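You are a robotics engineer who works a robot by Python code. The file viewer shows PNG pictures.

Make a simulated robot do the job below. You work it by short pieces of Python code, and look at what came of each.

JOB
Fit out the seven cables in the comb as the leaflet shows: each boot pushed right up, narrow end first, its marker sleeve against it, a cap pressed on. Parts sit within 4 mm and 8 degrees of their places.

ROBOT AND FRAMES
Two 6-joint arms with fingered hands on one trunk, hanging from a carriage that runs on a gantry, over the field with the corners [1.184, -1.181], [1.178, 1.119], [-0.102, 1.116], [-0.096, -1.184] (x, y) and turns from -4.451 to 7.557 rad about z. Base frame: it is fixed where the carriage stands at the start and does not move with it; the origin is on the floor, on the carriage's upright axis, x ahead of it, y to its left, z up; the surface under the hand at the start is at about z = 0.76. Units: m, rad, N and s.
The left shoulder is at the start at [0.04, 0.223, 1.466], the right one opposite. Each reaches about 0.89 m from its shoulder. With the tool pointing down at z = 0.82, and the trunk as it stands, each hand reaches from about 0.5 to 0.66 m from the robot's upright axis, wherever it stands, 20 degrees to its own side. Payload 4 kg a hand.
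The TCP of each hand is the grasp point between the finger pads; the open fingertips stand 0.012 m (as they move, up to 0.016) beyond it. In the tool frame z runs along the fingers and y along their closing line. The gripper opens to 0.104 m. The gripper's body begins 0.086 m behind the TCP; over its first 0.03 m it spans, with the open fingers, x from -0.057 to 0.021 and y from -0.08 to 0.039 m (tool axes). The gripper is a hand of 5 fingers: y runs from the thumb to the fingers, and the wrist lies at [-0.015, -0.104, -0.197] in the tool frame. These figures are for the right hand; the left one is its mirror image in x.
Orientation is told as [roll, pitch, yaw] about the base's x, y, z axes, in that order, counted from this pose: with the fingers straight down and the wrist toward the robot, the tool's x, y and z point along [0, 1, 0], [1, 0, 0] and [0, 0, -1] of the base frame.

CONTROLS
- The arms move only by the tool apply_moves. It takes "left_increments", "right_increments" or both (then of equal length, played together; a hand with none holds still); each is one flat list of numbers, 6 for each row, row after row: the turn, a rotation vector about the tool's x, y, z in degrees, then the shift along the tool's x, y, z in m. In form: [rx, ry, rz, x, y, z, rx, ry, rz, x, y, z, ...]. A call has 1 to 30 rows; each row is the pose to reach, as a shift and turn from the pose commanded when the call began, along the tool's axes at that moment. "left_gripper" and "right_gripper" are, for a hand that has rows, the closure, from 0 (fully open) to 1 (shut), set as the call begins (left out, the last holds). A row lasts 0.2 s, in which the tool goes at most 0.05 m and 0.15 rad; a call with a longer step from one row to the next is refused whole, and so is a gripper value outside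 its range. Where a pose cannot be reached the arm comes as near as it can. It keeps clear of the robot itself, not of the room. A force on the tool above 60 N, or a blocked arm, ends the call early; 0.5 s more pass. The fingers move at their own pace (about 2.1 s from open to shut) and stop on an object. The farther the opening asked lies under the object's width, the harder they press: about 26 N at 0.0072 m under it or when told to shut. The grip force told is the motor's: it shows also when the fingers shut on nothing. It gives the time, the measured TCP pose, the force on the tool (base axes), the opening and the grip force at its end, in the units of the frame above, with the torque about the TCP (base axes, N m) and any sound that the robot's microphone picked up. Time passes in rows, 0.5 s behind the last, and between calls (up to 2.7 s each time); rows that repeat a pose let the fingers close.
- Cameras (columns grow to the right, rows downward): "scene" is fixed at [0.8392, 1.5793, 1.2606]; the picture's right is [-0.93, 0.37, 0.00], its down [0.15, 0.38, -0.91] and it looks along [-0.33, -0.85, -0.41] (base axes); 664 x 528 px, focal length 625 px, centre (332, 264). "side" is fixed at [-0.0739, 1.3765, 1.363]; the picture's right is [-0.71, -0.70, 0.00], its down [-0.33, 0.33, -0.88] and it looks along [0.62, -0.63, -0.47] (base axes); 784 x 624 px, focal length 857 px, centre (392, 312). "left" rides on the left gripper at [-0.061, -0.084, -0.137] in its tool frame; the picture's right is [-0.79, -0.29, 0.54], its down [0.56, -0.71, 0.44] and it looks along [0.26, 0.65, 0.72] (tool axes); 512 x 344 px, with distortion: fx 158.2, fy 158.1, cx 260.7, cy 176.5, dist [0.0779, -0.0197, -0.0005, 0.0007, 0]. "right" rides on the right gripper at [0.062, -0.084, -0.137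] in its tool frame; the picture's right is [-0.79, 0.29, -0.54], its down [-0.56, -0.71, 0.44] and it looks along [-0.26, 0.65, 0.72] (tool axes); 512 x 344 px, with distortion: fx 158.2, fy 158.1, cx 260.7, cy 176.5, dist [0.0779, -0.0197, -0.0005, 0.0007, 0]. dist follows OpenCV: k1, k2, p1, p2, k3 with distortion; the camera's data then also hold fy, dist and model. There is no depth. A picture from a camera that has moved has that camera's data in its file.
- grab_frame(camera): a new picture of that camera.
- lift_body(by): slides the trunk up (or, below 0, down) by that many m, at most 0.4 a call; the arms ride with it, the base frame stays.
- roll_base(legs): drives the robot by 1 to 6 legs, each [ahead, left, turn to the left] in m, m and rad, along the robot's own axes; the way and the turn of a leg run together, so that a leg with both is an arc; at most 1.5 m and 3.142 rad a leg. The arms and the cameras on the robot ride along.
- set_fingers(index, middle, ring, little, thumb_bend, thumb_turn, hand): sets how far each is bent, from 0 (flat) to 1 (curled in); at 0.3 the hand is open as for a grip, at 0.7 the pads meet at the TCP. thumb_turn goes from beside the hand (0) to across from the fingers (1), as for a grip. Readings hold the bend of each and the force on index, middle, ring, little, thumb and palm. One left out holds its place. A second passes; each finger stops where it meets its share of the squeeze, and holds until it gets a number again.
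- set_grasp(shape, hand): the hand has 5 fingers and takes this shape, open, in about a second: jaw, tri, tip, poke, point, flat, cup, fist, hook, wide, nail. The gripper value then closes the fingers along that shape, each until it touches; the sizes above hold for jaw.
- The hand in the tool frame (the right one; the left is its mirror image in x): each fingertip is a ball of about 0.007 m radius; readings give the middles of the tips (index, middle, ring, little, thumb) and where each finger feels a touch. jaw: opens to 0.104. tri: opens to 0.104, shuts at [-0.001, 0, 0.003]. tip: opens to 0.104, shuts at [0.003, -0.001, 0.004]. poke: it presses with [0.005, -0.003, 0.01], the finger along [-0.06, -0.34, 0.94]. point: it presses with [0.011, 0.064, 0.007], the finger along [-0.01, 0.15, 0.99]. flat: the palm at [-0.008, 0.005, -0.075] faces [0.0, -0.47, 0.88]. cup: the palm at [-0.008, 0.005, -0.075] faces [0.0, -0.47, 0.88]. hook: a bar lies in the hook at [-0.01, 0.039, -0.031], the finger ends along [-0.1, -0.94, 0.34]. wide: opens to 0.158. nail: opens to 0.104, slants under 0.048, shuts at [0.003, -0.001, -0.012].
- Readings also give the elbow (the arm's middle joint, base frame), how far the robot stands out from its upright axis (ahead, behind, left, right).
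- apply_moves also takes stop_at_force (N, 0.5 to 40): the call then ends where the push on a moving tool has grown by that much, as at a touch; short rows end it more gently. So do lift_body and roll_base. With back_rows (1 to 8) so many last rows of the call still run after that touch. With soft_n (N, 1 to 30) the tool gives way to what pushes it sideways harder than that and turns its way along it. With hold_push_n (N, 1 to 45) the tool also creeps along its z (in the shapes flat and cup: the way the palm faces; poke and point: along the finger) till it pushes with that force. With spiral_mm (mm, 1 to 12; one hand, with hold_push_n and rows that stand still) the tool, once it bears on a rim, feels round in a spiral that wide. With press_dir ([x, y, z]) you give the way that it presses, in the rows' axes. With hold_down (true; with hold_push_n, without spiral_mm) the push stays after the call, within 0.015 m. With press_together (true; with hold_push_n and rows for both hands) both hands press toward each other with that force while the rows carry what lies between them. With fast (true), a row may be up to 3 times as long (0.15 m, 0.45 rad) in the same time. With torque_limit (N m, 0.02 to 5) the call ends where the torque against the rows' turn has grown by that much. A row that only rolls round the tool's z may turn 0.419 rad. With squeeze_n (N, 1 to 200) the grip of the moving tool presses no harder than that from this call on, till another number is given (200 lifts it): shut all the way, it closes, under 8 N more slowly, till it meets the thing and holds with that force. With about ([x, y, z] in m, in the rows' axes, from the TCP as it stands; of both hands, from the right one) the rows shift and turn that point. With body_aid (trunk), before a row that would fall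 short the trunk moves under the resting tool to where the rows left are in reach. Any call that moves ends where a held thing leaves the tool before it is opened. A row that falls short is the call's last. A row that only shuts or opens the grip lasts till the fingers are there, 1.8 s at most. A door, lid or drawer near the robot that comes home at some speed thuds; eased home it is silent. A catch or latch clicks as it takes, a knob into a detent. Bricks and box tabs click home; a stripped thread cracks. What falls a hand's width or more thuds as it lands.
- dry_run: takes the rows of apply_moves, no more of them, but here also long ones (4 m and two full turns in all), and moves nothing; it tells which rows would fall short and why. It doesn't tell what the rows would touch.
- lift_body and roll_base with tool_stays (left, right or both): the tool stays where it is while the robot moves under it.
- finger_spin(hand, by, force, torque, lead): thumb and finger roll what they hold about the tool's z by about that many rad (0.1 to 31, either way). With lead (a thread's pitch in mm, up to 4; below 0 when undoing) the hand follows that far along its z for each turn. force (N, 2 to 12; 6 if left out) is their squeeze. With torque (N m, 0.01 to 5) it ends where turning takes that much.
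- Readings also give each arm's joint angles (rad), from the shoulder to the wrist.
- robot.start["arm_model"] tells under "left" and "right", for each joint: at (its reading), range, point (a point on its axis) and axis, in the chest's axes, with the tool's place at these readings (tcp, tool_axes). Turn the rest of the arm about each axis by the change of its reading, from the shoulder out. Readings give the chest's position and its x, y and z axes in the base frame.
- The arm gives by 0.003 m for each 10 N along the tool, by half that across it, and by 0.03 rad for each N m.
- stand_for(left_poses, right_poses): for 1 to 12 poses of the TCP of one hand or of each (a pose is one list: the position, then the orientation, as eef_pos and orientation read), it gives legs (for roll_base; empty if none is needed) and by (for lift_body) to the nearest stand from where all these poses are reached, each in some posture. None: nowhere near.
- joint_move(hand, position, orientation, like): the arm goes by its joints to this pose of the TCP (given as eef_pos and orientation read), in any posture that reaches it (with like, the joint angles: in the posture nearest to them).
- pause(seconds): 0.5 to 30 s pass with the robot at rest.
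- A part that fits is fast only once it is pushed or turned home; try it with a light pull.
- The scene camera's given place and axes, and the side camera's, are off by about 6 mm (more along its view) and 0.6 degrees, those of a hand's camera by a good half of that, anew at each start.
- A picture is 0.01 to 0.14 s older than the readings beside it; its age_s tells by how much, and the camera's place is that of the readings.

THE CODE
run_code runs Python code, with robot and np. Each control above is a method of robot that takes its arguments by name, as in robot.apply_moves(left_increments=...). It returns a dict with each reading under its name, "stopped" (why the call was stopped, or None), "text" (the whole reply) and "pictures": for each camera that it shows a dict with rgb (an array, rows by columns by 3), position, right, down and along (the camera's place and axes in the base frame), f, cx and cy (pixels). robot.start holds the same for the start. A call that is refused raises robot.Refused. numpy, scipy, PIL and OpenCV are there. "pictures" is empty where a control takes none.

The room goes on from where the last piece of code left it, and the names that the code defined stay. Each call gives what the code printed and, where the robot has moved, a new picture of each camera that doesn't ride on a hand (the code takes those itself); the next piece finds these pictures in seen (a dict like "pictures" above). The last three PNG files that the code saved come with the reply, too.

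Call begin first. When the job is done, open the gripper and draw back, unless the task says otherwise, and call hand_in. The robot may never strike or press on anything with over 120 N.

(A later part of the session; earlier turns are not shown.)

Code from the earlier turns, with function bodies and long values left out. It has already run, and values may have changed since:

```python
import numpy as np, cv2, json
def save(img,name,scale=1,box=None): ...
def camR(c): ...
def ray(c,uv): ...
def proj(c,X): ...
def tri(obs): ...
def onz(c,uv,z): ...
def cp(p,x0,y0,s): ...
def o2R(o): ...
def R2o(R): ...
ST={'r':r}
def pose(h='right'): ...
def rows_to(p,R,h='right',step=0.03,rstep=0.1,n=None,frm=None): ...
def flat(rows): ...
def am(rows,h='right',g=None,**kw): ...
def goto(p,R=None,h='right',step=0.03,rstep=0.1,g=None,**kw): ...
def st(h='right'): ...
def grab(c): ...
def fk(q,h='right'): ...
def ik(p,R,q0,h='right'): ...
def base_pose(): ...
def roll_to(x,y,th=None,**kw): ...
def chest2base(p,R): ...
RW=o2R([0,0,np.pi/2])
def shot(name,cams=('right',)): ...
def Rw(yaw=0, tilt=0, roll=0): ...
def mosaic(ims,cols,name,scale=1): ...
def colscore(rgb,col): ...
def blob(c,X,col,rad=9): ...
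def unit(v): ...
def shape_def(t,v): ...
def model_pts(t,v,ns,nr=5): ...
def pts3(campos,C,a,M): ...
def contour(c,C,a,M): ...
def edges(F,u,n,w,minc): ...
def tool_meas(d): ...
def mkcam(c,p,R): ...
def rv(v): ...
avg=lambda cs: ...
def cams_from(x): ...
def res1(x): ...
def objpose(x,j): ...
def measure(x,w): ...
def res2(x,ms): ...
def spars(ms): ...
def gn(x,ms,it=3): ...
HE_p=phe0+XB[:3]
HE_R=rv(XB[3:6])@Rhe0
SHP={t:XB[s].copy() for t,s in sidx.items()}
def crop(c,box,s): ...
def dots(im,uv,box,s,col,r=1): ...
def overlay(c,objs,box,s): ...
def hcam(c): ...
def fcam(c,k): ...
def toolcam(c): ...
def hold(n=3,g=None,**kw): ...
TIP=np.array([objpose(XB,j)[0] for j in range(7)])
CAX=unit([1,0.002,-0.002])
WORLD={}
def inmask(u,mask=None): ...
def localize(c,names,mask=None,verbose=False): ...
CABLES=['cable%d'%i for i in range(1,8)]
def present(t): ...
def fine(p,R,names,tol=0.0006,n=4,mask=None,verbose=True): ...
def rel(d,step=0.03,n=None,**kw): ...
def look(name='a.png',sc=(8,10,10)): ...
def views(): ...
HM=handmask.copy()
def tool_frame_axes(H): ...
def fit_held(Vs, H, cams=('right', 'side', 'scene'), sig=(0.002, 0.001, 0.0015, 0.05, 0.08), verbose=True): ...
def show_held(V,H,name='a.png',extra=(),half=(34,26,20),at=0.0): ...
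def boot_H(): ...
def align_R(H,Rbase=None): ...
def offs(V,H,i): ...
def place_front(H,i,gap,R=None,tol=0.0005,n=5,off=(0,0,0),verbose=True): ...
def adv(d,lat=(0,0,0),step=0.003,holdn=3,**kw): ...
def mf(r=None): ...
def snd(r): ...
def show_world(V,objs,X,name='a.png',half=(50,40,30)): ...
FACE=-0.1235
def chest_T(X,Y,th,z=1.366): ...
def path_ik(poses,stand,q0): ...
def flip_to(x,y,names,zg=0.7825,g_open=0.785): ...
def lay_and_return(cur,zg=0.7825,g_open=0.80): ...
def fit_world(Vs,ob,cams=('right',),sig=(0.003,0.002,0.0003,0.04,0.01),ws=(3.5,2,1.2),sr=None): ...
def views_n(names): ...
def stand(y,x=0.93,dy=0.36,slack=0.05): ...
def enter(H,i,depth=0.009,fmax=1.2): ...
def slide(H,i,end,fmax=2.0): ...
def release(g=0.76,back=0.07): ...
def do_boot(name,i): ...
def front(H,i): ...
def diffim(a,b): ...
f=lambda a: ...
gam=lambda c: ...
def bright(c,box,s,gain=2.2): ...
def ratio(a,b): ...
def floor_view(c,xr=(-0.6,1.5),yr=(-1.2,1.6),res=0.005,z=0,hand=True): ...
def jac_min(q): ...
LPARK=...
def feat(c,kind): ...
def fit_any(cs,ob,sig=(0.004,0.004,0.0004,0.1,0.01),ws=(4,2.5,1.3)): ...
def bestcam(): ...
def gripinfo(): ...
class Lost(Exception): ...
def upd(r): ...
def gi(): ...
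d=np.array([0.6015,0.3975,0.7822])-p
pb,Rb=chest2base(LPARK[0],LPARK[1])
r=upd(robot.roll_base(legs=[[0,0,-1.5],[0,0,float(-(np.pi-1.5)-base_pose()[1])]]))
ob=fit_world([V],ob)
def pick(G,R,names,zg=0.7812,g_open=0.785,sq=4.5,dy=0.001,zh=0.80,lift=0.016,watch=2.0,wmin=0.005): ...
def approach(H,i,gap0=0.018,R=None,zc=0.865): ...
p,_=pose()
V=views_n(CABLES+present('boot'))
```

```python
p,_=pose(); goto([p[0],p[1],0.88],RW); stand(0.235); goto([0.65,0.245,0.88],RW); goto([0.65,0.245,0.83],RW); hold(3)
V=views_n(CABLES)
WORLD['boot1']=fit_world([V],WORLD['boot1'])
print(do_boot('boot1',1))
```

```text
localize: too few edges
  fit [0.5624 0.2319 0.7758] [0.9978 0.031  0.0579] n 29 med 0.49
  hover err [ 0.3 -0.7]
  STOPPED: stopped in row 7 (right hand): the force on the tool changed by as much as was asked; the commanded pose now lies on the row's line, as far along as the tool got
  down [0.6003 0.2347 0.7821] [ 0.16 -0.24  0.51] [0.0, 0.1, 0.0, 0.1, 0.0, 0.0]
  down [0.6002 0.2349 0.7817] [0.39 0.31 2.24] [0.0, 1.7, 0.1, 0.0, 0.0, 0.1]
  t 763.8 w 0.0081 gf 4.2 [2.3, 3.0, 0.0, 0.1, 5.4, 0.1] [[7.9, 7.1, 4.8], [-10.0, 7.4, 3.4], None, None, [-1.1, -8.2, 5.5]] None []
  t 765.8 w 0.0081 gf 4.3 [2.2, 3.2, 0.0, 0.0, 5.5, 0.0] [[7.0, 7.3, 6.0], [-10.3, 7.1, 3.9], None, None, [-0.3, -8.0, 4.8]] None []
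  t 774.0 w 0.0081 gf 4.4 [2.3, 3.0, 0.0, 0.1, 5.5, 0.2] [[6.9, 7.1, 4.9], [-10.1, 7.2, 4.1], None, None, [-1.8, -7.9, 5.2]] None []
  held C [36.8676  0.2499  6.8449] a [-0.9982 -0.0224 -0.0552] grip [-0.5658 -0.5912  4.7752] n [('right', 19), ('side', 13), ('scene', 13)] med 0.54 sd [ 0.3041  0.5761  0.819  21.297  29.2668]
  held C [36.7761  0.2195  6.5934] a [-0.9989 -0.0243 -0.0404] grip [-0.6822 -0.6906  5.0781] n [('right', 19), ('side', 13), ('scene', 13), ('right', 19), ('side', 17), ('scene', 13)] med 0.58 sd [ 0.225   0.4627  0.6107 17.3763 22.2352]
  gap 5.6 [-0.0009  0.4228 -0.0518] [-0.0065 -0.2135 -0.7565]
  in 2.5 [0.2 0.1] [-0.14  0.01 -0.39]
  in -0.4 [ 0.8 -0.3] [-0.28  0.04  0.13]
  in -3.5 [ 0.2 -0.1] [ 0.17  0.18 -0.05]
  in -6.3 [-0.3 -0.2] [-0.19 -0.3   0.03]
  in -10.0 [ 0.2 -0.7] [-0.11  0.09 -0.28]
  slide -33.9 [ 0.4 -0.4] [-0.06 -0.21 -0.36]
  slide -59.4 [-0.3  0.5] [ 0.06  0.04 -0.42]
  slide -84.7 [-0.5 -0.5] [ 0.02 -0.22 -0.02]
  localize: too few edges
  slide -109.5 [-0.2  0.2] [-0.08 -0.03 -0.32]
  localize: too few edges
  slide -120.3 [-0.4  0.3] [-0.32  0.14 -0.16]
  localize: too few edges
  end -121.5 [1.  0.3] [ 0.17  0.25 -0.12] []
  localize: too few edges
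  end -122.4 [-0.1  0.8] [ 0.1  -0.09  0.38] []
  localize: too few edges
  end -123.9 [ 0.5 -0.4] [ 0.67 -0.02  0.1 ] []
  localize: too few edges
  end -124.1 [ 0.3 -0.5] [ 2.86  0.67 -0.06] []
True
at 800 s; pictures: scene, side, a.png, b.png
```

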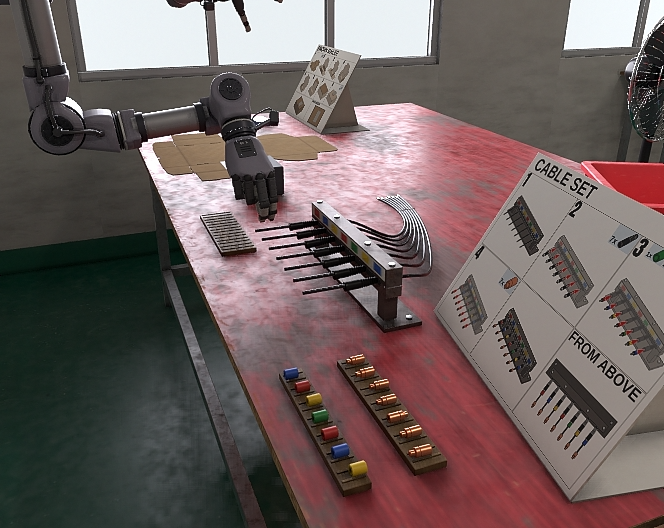

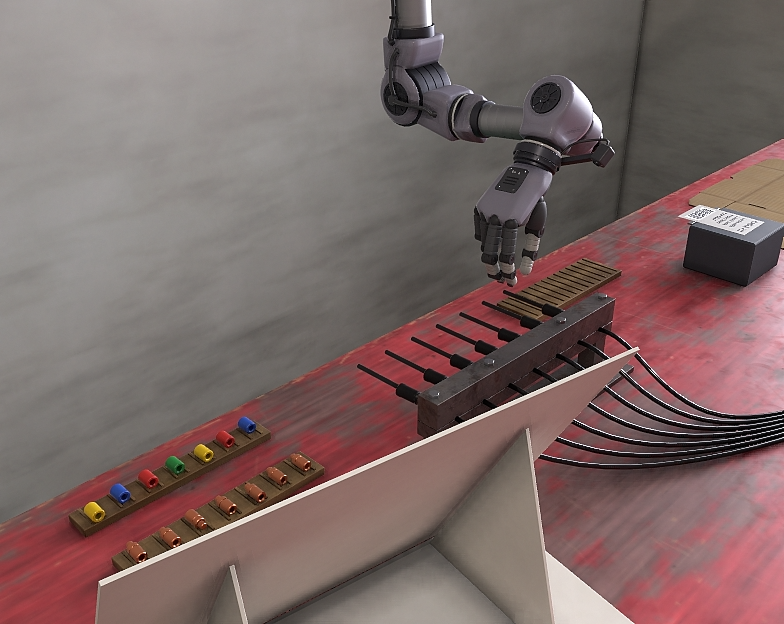

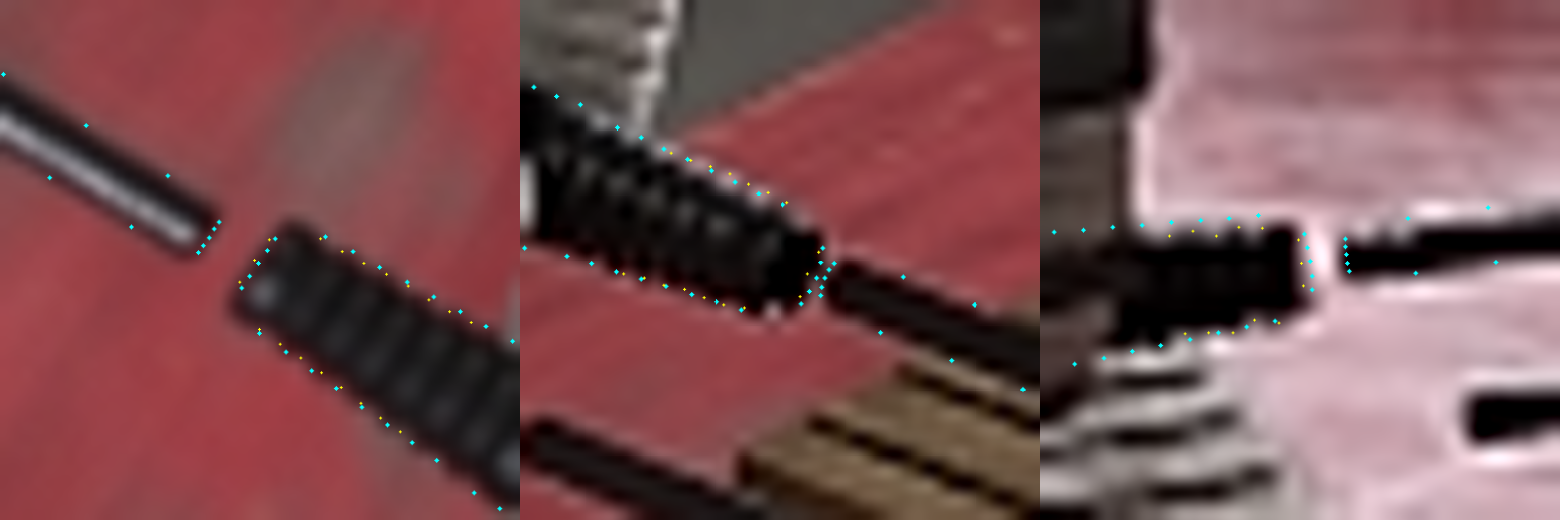

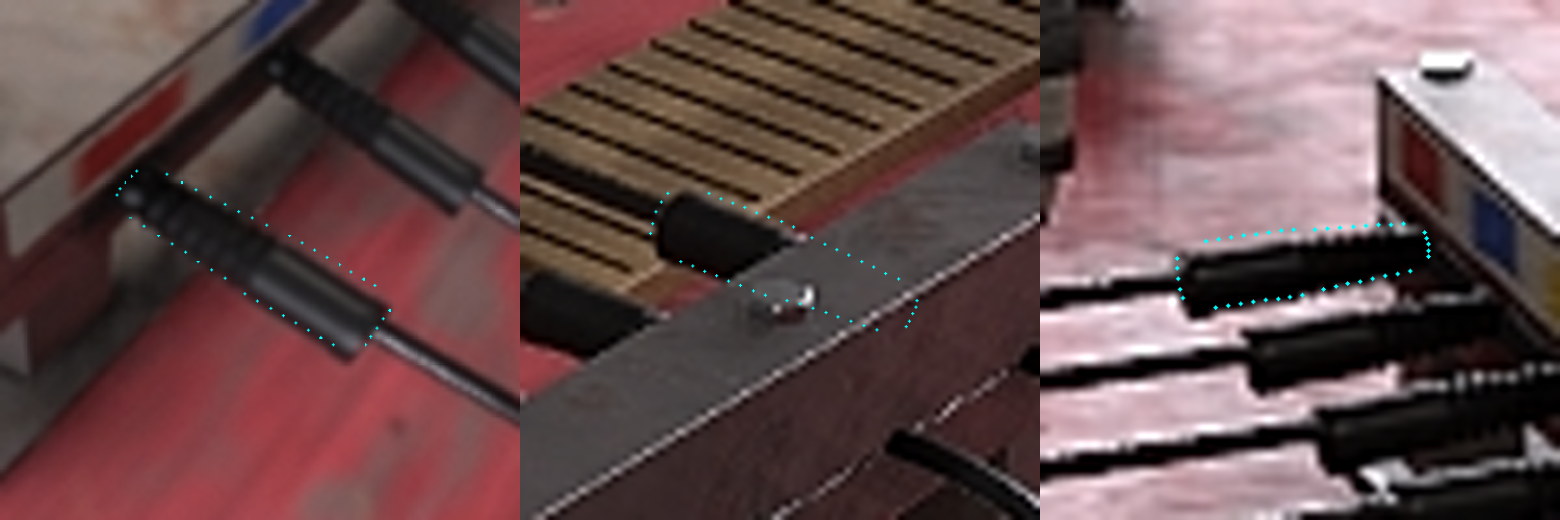

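```python
def survey(ys=(0.50,0.58,0.66,0.74,0.80),x=0.60,z=0.865):
    Vs=[]
    p,_=pose(); goto([p[0],p[1],max(p[2],0.88)],RW)
    for y in ys:
        stand(y,slack=0.07); goto([x,y,z],RW); hold(3); Vs.append(views_n(CABLES))
    return Vs
Vs=survey()
for i in range(1,8):
    ob=dict(t='boot',v=SHP['boot'],C=TIP[i-1]+FACE*CAX,a=CAX.copy(),f='cable',minc=6)
    near=[V for V in Vs if -0.09<V['p'][1]-TIP[i-1][1]<0.06]
    ob=fit_world(near,ob,sig=(0.003,0.0007,0.0007,0.03,0.03),ws=(2.5,1.5),sr=(0.028,0.06))
    ob['smin']=0.028; WORLD['cb%d'%i]=ob
    E=ob['C']+SHP['boot'][3]*ob['a']-TIP[i-1]; print(i,'wide end at',round(E@CAX*1000,1),'expected',round((FACE+SHP['boot'][3])*1000,1),'side offset',((E-(E@CAX)*CAX)*1000).round(1))
LOCN=CABLES+['cb%d'%i for i in range(1,8)]
save(Vs[1]['right'],'a.png',3,(0,0,330,300))
```

```text
fit [0.4452 0.5088 0.83  ] [ 0.9996 -0.0167 -0.0208] n 14 med 0.72
1 wide end at -68.6 expected -68.0 side offset [-0.  -1.  -1.2]
  fit [0.4451 0.5548 0.8299] [ 0.9996 -0.0034 -0.028 ] n 21 med 0.53
2 wide end at -68.4 expected -68.0 side offset [-0.  -0.1 -1.6]
  fit [0.4452 0.6005 0.8296] [ 0.9996  0.0095 -0.0251] n 20 med 0.49
3 wide end at -68.3 expected -68.0 side offset [-0.   0.4 -1.6]
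  fit [0.4449 0.6465 0.8297] [ 0.9998 -0.0007 -0.0204] n 16 med 0.2
4 wide end at -68.6 expected -68.0 side offset [-0.  -0.1 -1.2]
  fit [0.4452 0.6926 0.8297] [ 0.9997 -0.0141 -0.0221] n 15 med 0.64
5 wide end at -68.2 expected -68.0 side offset [-0.  -0.7 -1.2]
  fit [0.445  0.7383 0.8294] [ 0.9998 -0.0033 -0.0221] n 22 med 0.31
6 wide end at -68.2 expected -68.0 side offset [-0.  -0.3 -1.3]
  fit [0.4444 0.7842 0.8293] [ 0.9996  0.0061 -0.0285] n 25 med 0.42
7 wide end at -68.7 expected -68.0 side offset [-0.   0.2 -1.9]
at 812 s; pictures: scene, side, a.png
```

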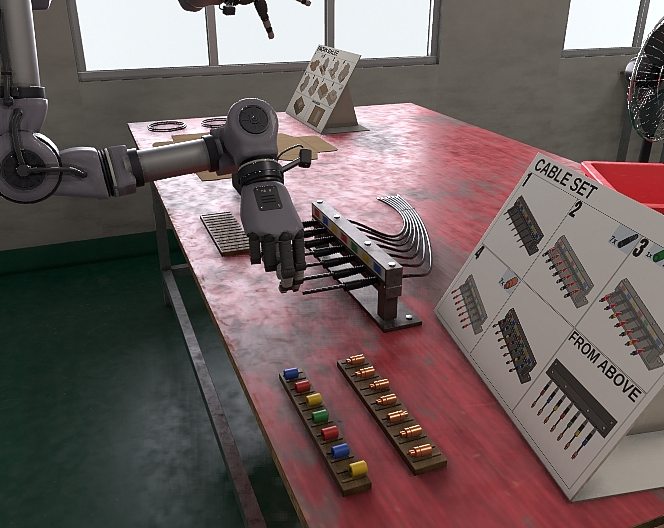

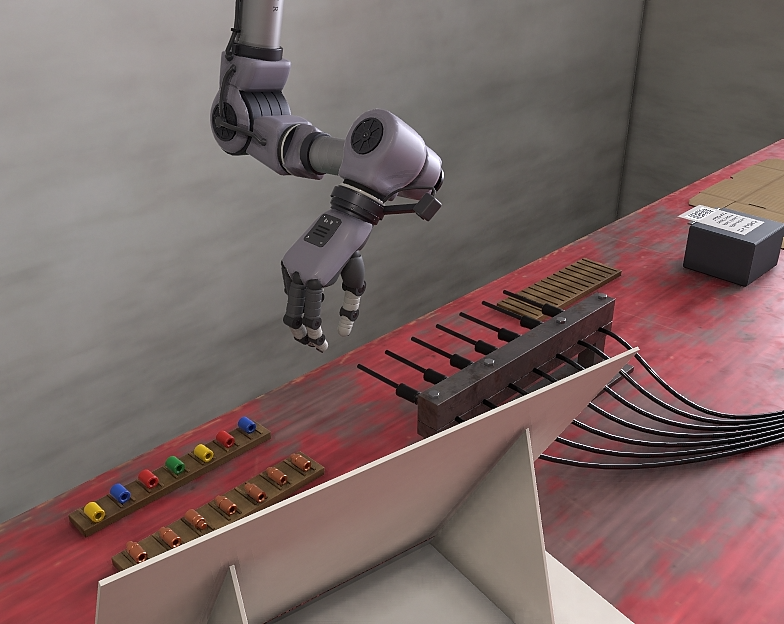

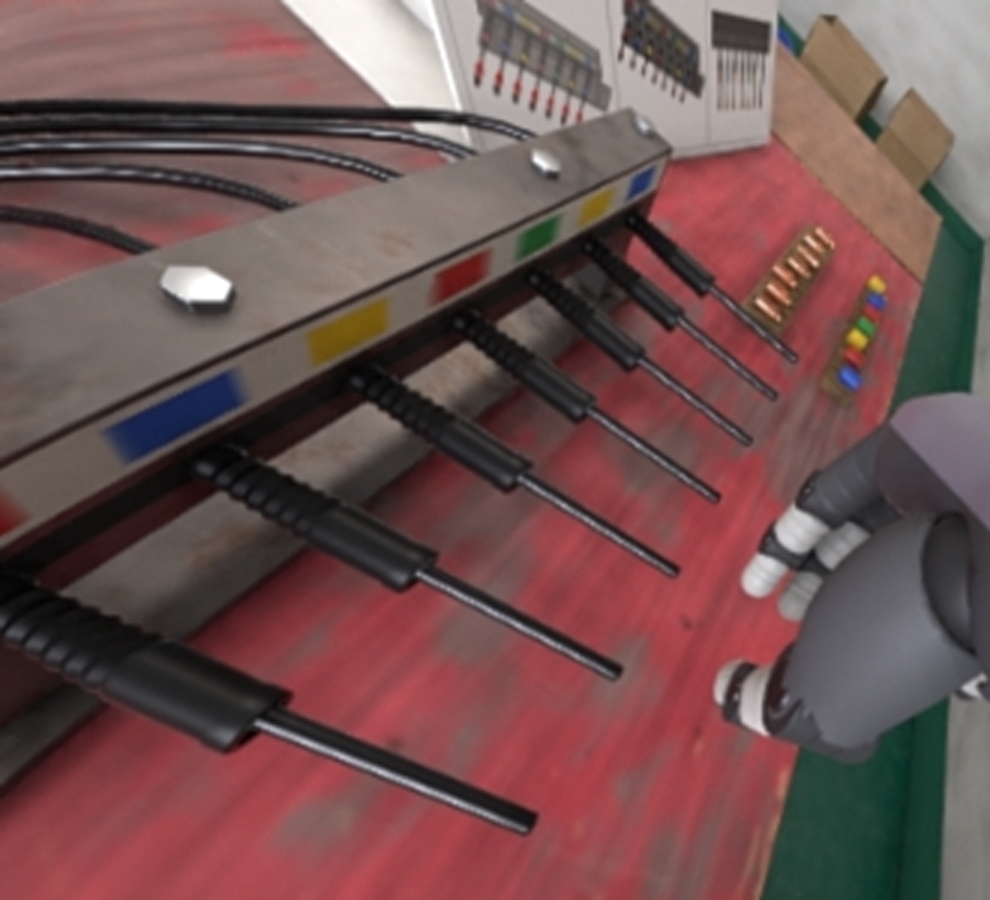

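```python
def hover_pick(name,dx,names,**kw):
    b=WORLD[name]; G=b['C']+dx*np.array([1,0,0.])
    p,_=pose(); goto([p[0],p[1],max(p[2],0.88)],RW); stand(G[1]); goto([G[0],G[1],0.88],RW)
    return pick(G,RW,names,**kw)
ok=hover_pick('sleeve7',-0.0005,present('sleeve'),g_open=0.815,sq=3.5,dy=0.0012,zg=0.7812,lift=0.012,wmin=0.002); print(ok); gripinfo(); print(ST['r']['right_fingertips']); look()
```

```text
hover err [0.6 0.4]
  down [0.6157 1.1069 0.7817] [0.1  0.03 1.64] [0.1, 0.1, 0.0, 0.0, 1.8, 0.0]
  t 824.6 w 0.0113 gf 3.5 [1.8, 1.3, 0.1, 0.0, 3.3, 0.0] [[7.1, 6.1, 4.9], [-9.0, 6.4, 4.8], None, None, [0.6, -7.2, 2.2]] None []
  t 826.6 w 0.0094 gf 3.4 [1.7, 1.3, 0.1, 0.0, 3.2, 0.0] [[6.7, 5.6, 4.6], [-8.8, 6.0, 4.3], None, None, [0.1, -8.0, 4.5]] None []
True
  t 827.5 w 0.0093 gf 3.8 [1.8, 1.3, 0.0, 0.0, 3.1, 0.0] [[7.1, 6.1, 4.8], [-9.1, 5.4, 5.2], None, None, [-0.2, -7.9, 4.3]] None []
[[0.0074, 0.012, 0.0039], [-0.0101, 0.0112, 0.0039], [-0.0269, -0.006, -0.0616], [-0.0412, -0.0085, -0.0672], [-0.0003, -0.0141, 0.0031]]
at 827 s; pictures: scene, side, a.png
```

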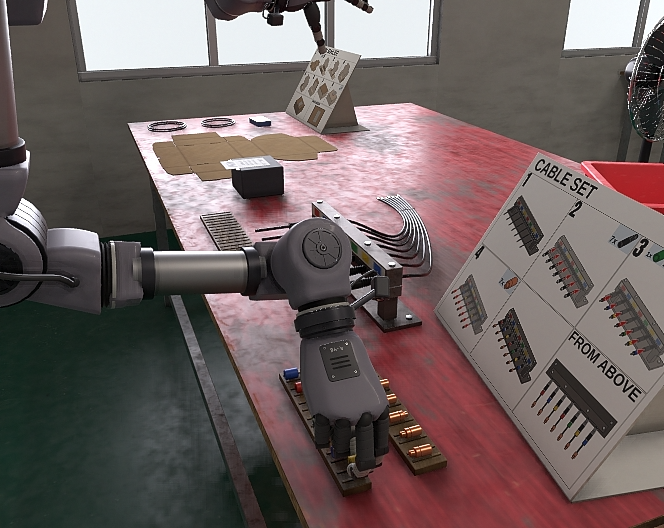

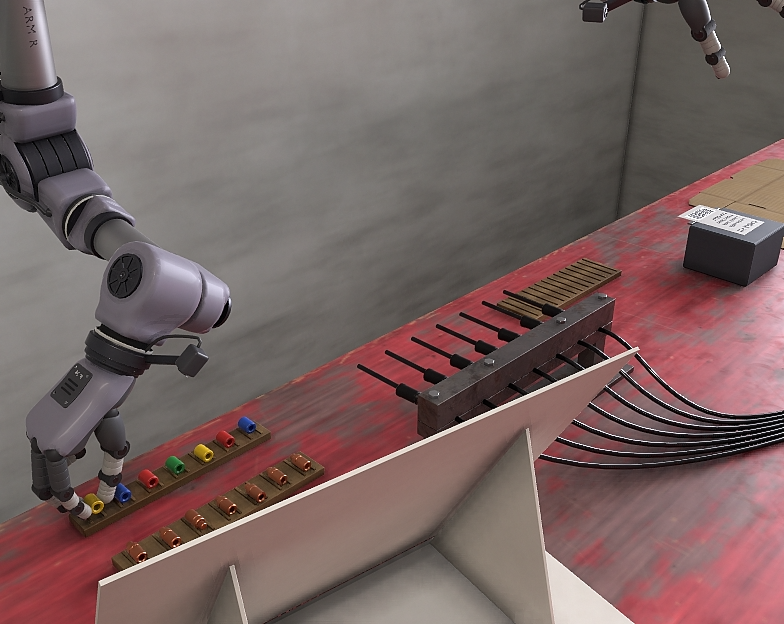

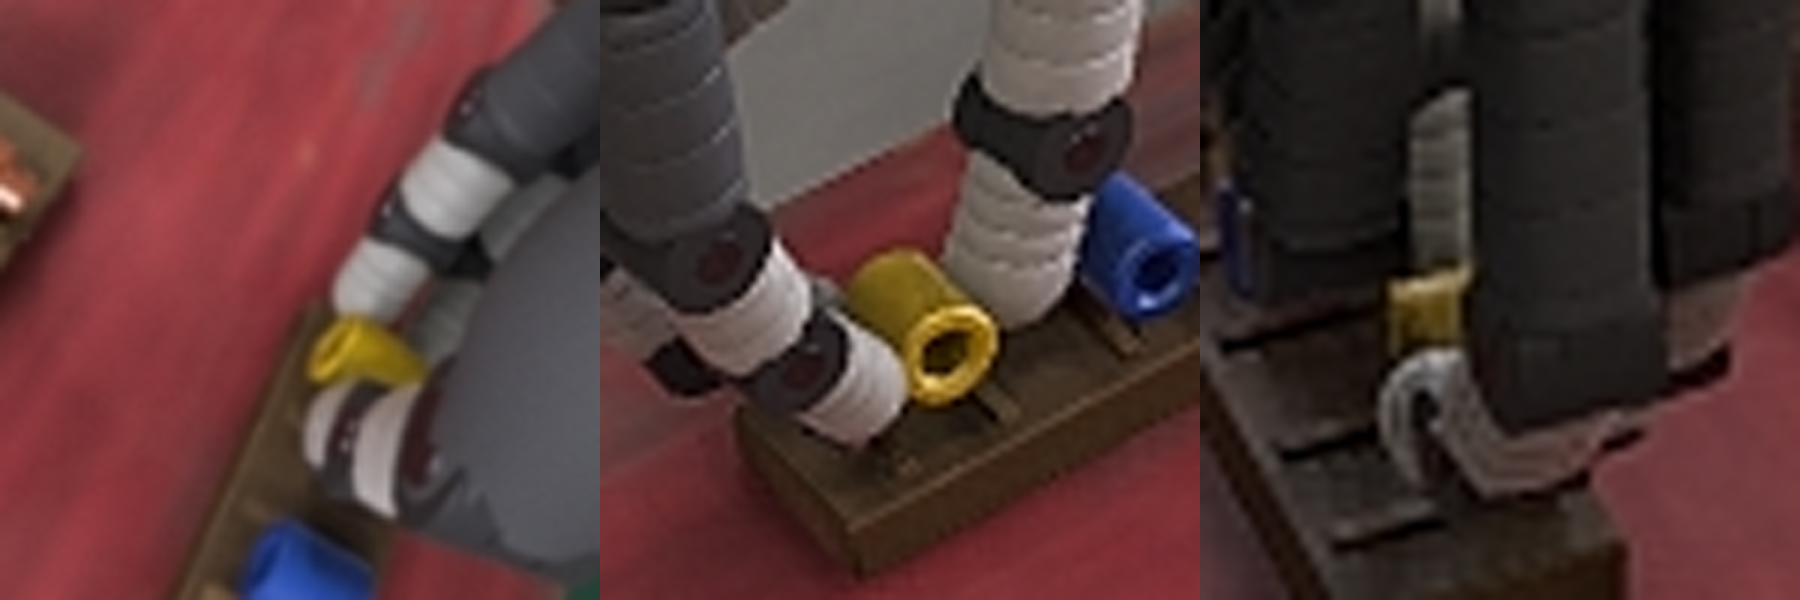

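```python
_shape0=shape_def
def shape_def(t,v):
    if t=='sleeveF': return [(0.0012,v[0],v[1]-0.0012,v[0])],[(0,v[0]-0.0003,-1),(v[1],v[0]-0.0003,1)]
    return _shape0(t,v)
def sel_sleeve(k,M,u,n):
    side=M[:,3]==0; fr=M[:,3]<0; rr=M[:,3]>0
    if k=='right': return fr|(side&(n[:,1]<0)&(M[:,0]<0.013))|(side&(n[:,1]>0)&(M[:,0]<0.0025))
    if k=='side': return fr|(side&(n[:,0]>0))|(rr&(n[:,1]<-0.6))
    return np.zeros(len(M),bool)
def sleeve_H(col):
    a=unit([-1,0,0.]); L=SHP['sleeve'][1]
    return dict(t='sleeveF',v=SHP['sleeve'],a=a,C=np.array([-0.0005,-0.001,0.005])-L/2*a,piv=L/2,sr={k:(-1,1) for k in ('right','side','scene')},f={k:col for k in ('right','side','scene')},minc=8,sel=sel_sleeve,ns=8)
WORLD['sleeve7']['gone']=True
def views_rack(names):
    c=grab('right'); p,R=localize(c,names,HM)
    return dict(p=p,R=R,right=mkcam(c,p+R@HE_p,R@HE_R),side=fcam(grab('side'),'side'),scene=fcam(grab('scene'),'scene'))
SG=(0.002,0.001,0.0015,0.04,0.05)
V0=views_rack(present('sleeve')); H0=fit_held([V0],sleeve_H('y'),cams=('right','side'),sig=SG); show_held(V0,H0,'a.png',half=(18,18,18),at=0.009)
i=3; R=RW
p,_=pose(); goto([p[0],p[1],0.84],R,step=0.01); stand(TIP[i-1][1]) if False else None
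goto([p[0],p[1],0.865],R,step=0.01); stand(TIP[i-1][1])
T=TIP[i-1]+0.014*CAX-R@H0['C']; goto([T[0],T[1],0.865],R,step=0.015); goto(T,R,step=0.01); hold(3); gripinfo()
V1=views(); H1=fit_held([V1],sleeve_H('y'),cams=('right','side'),sig=SG); H=fit_held([V0,V1],sleeve_H('y'),cams=('right','side'),sig=SG); show_held(V1,H,'b.png',extra=['cable3'],half=(22,20,18))
```

```text
held C [ 8.4279 -1.0311  6.2034] a [-0.9998 -0.0138  0.0143] grip [-0.4688 -1.1541  6.3309] n [('right', 10), ('side', 13)] med 0.23 sd [ 0.3111  0.1519  0.2665 26.843  37.7716]
  t 836.2 w 0.01 gf 2.8 [1.9, 1.5, 0.0, 0.1, 3.2, 0.0] [[7.1, 6.1, 5.2], [-9.3, 5.7, 5.0], None, None, [0.0, -8.2, 3.3]] None []
  held C [ 8.485  -1.903   5.3898] a [-1.     -0.0017  0.0013] grip [-0.4134 -1.9178  5.4011] n [('right', 10), ('side', 8)] med 0.32 sd [ 0.3362  0.2375  0.3057 33.7632 42.844 ]
  held C [ 8.3536 -1.1941  6.0842] a [-0.9996 -0.0091  0.0257] grip [-0.5416 -1.2747  6.3134] n [('right', 10), ('side', 13), ('right', 10), ('side', 7)] med 0.31 sd [ 0.2309  0.1335  0.2197 24.4659 34.5484]
at 836 s; pictures: scene, side, a.png, b.png
```

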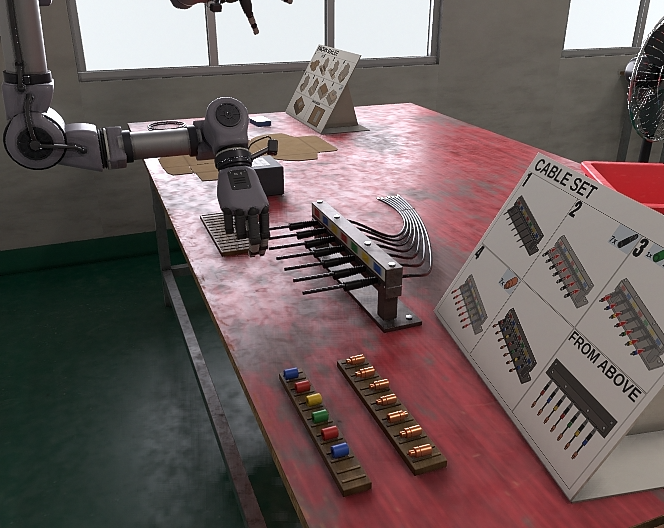

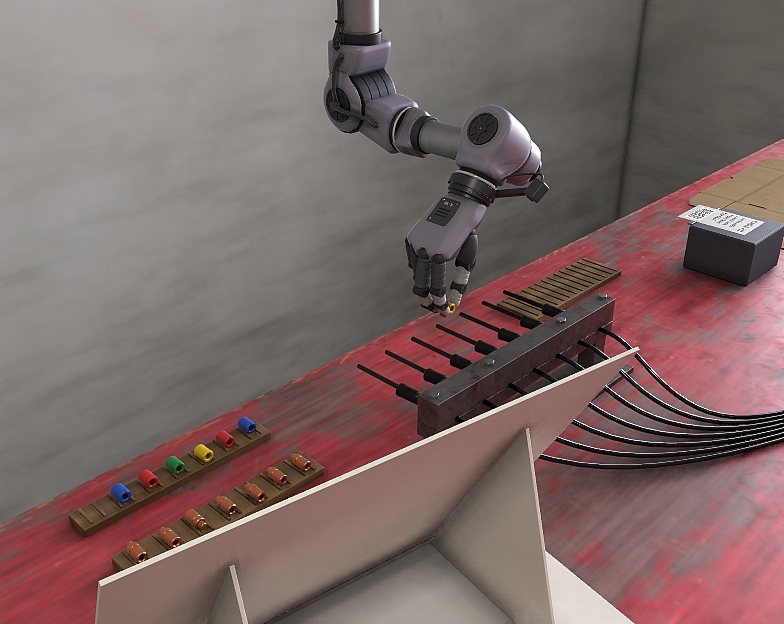

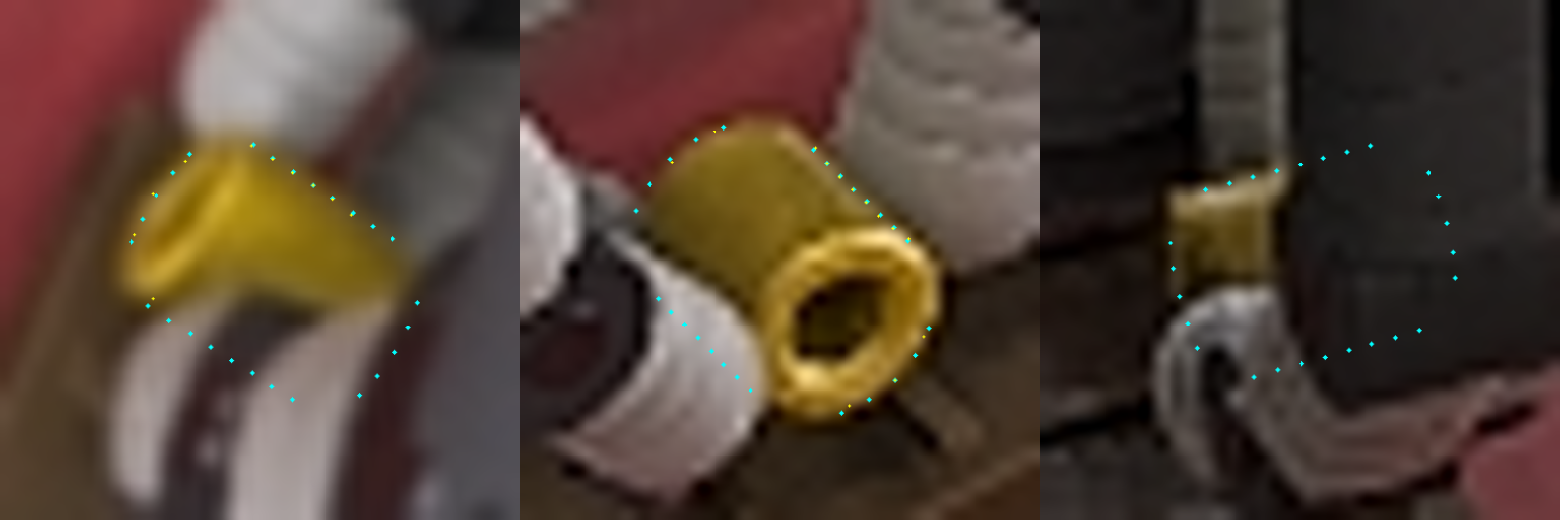

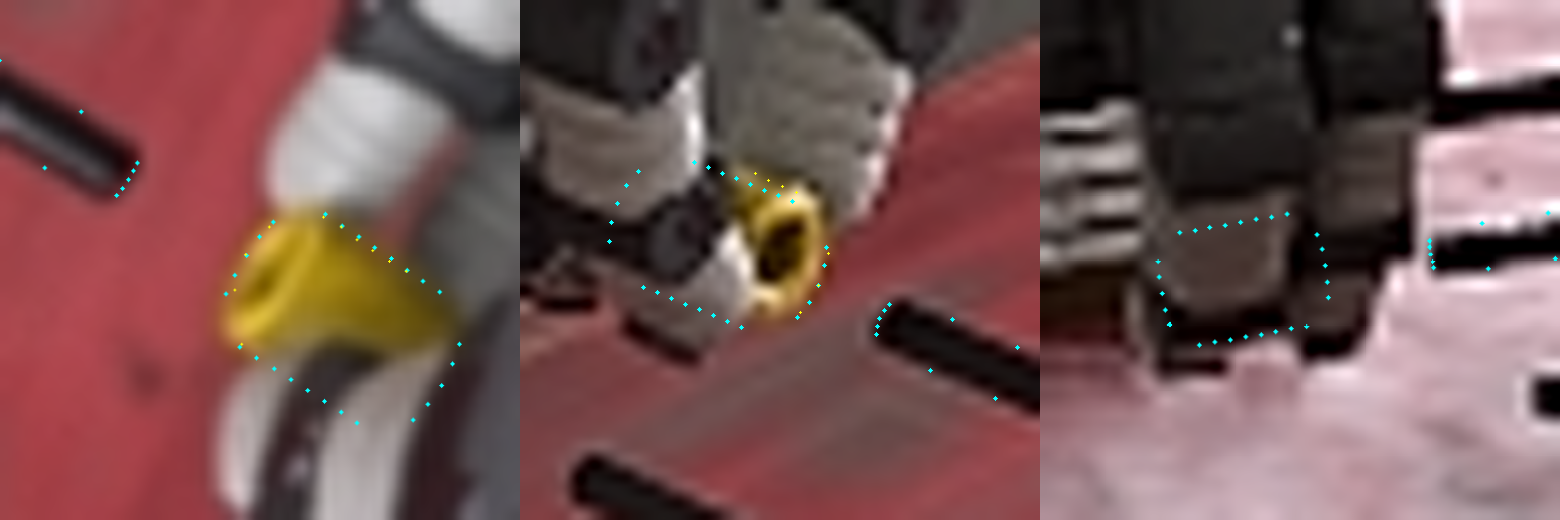

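```python
H=dict(H); H['C']=(H0['C']+H1['C'])/2; H['a']=unit(H0['a']+H1['a']); H['data']=[]
place_front(H,3,0.004,R=align_R(H),verbose=False,n=5,tol=0.00045); V2=views(); print(offs(V2,H,3)); show_held(V2,H,'a.png',extra=['cable3'],half=(22,20,18))
BEND=-0.0684
ok=enter(H,3,depth=0.010,fmax=1.0); print(ok); gripinfo()
V2=views(); show_held(V2,H,'b.png',extra=['cable3'],half=(22,20,18))
```

```text
(np.float64(0.004301881109743843), array([0.    , 0.0001, 0.0001]), array([-0.    , -0.0843, -0.0584]))
  in 0.5 [0.5 0.2] [-0.01 -0.11  0.11]
  in -2.7 [ 0.4 -0.4] [-0.23 -0.13  0.37]
  in -6.1 [ 0.5 -0.6] [ 0.04 -0.36 -0.15]
  in -8.4 [ 0.3 -0.4] [-0.18 -0.05 -0.02]
  in -12.1 [ 0.2 -0.4] [-0.18 -0.28  0.  ]
True
  t 842.0 w 0.0077 gf 3.2 [1.3, 1.4, 0.0, 0.0, 2.9, 0.0] [[6.1, 6.0, 6.0], [-8.9, 6.3, 4.8], None, None, [0.3, -7.5, 4.2]] None []
at 842 s; pictures: scene, side, a.png, b.png
```

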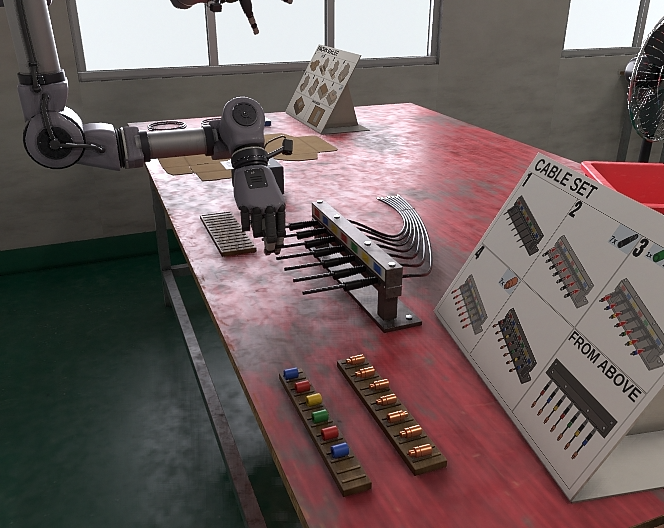

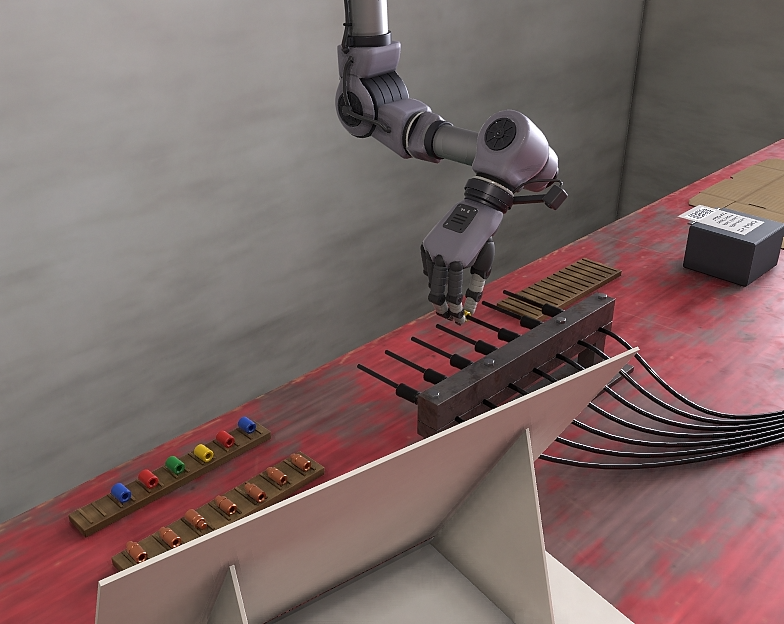

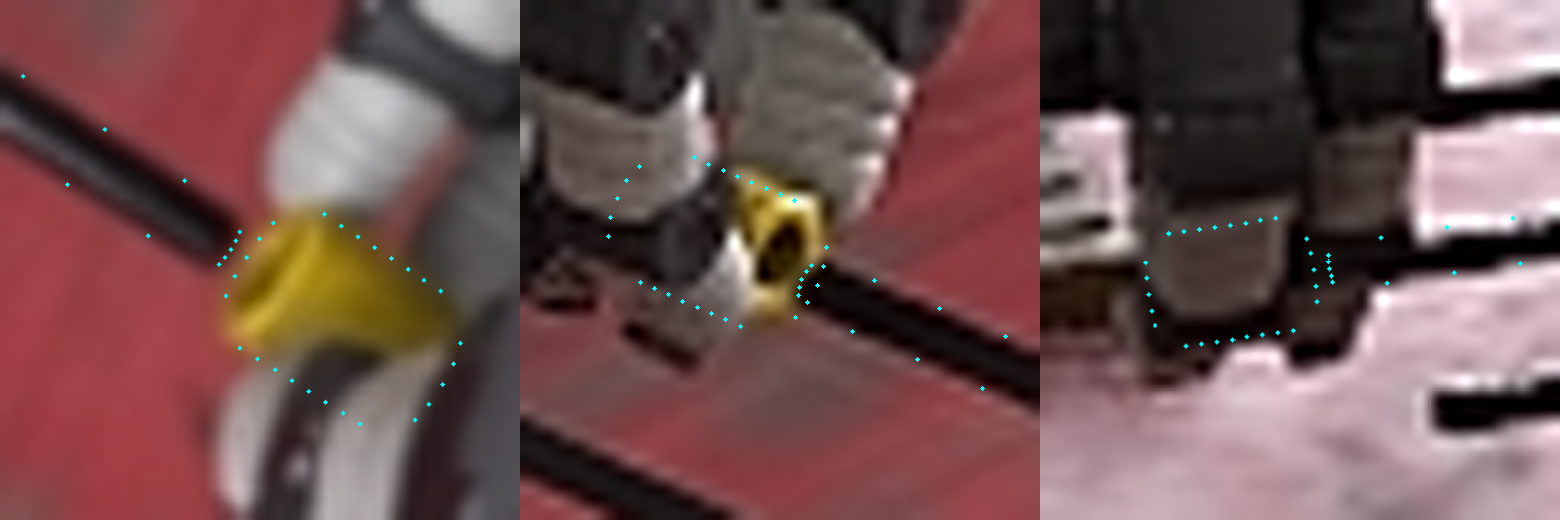

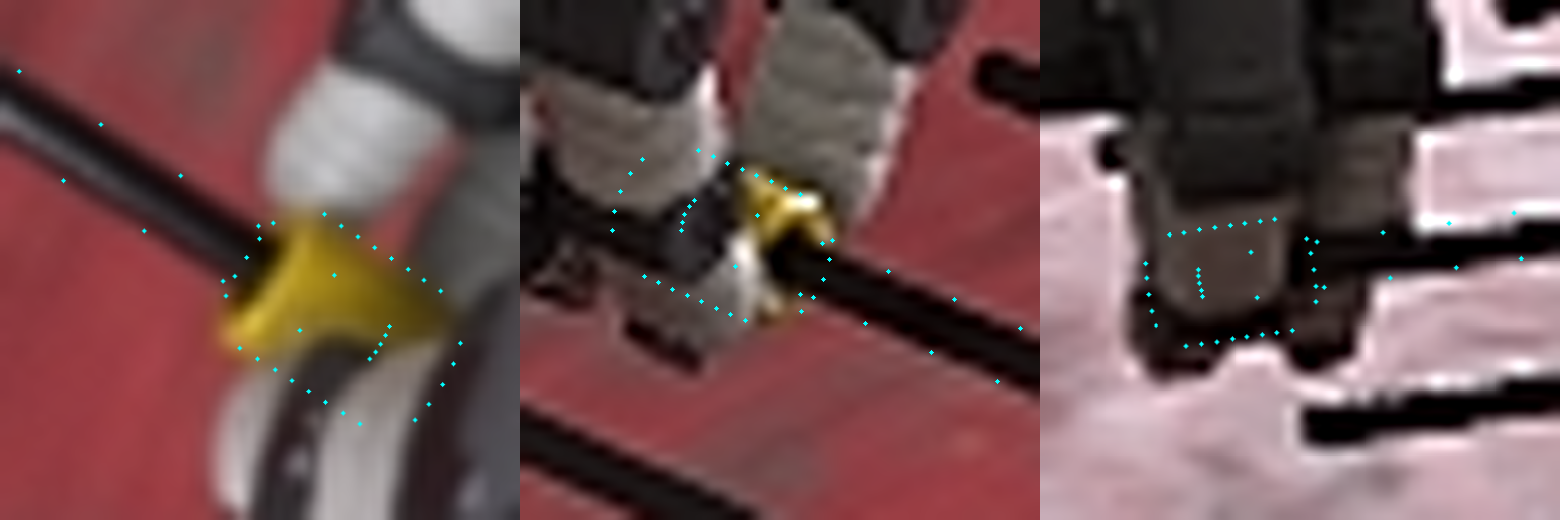

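```python
def slide(H,i,end,fmax=2.0,fend=1.5,over=0.003):
    g,l,an=front(H,i)
    while g-end>0.0055:
        d=min(0.025,g-end-0.004)
        r=adv(d,lat=-0.7*l,step=0.004,stop_at_force=3.5); g,l,an=front(H,i)
        print('  slide',round(g*1000,1),(l*1000).round(1)[1:],mf())
        if r['stopped'] or mf()[0]>fmax: return False
    for k in range(9):
        r=adv(0.0012,stop_at_force=4.0); g,l,an=front(H,i); f=mf()
        print('  end',round(g*1000,1),(l*1000).round(1)[1:],f,r['right_finger forces'])
        if r['stopped'] or (f[0]>fend and g<end+0.0015) or g<end-over: return True
    return False
def check_sleeve(i,col,name='b.png'):
    V=views()
    ob=dict(t='sleeveF',v=SHP['sleeve'],C=TIP[i-1]+BEND*CAX-[0,0,0.0006],a=CAX.copy(),f=col,minc=8)
    ob=fit_world([V],ob,cams=('right','side'),sig=(0.004,0.0007,0.0007,0.03,0.03),ws=(4,2.5,1.5))
    print('  sleeve front at',round((ob['C']-TIP[i-1])@CAX*1000,1),'(boot end',BEND*1000,')')
    ob['smin']=0.002; WORLD['cs%d'%i]=ob; WORLD['cable%d'%i]['smin']=-0.046
    show_world(V,[('sleeveF',ob['C'],ob['a'],ob['v'])],ob['C'],name,half=(36,26,22))
ok=slide(H,3,BEND,fmax=1.5,fend=1.2,over=0.002); print(ok)
if ok: release(g=0.78,back=0.075); check_sleeve(3,'y')
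```

```text
slide -37.0 [-0.2 -0.5] [-0.08  0.13 -0.04]
  slide -62.0 [0.1 0.4] [-0.07 -0.12  0.01]
  slide -64.5 [-0.1  0.5] [-0.32  0.04  0.27]
  end -65.1 [0.4 0.2] [0.17 0.15 0.02] [1.5, 1.7, 0.0, 0.0, 3.0, 0.0]
  end -66.6 [-0.2  0.4] [-0.25  0.44 -0.15] [1.4, 1.7, 0.0, 0.0, 3.0, 0.0]
  end -67.5 [0.2 0.1] [0.14 0.23 0.09] [1.4, 1.7, 0.0, 0.1, 3.0, 0.0]
  end -68.3 [-0.3  0.3] [1.44 0.05 0.16] [1.7, 1.3, 0.0, 0.0, 3.0, 0.0]
True
  fit [0.5012 0.6004 0.8295] [ 0.9999 -0.011   0.0052] n 31 med 0.34
  sleeve front at -67.8 (boot end -68.4 )
at 857 s; pictures: scene, side, b.png
```

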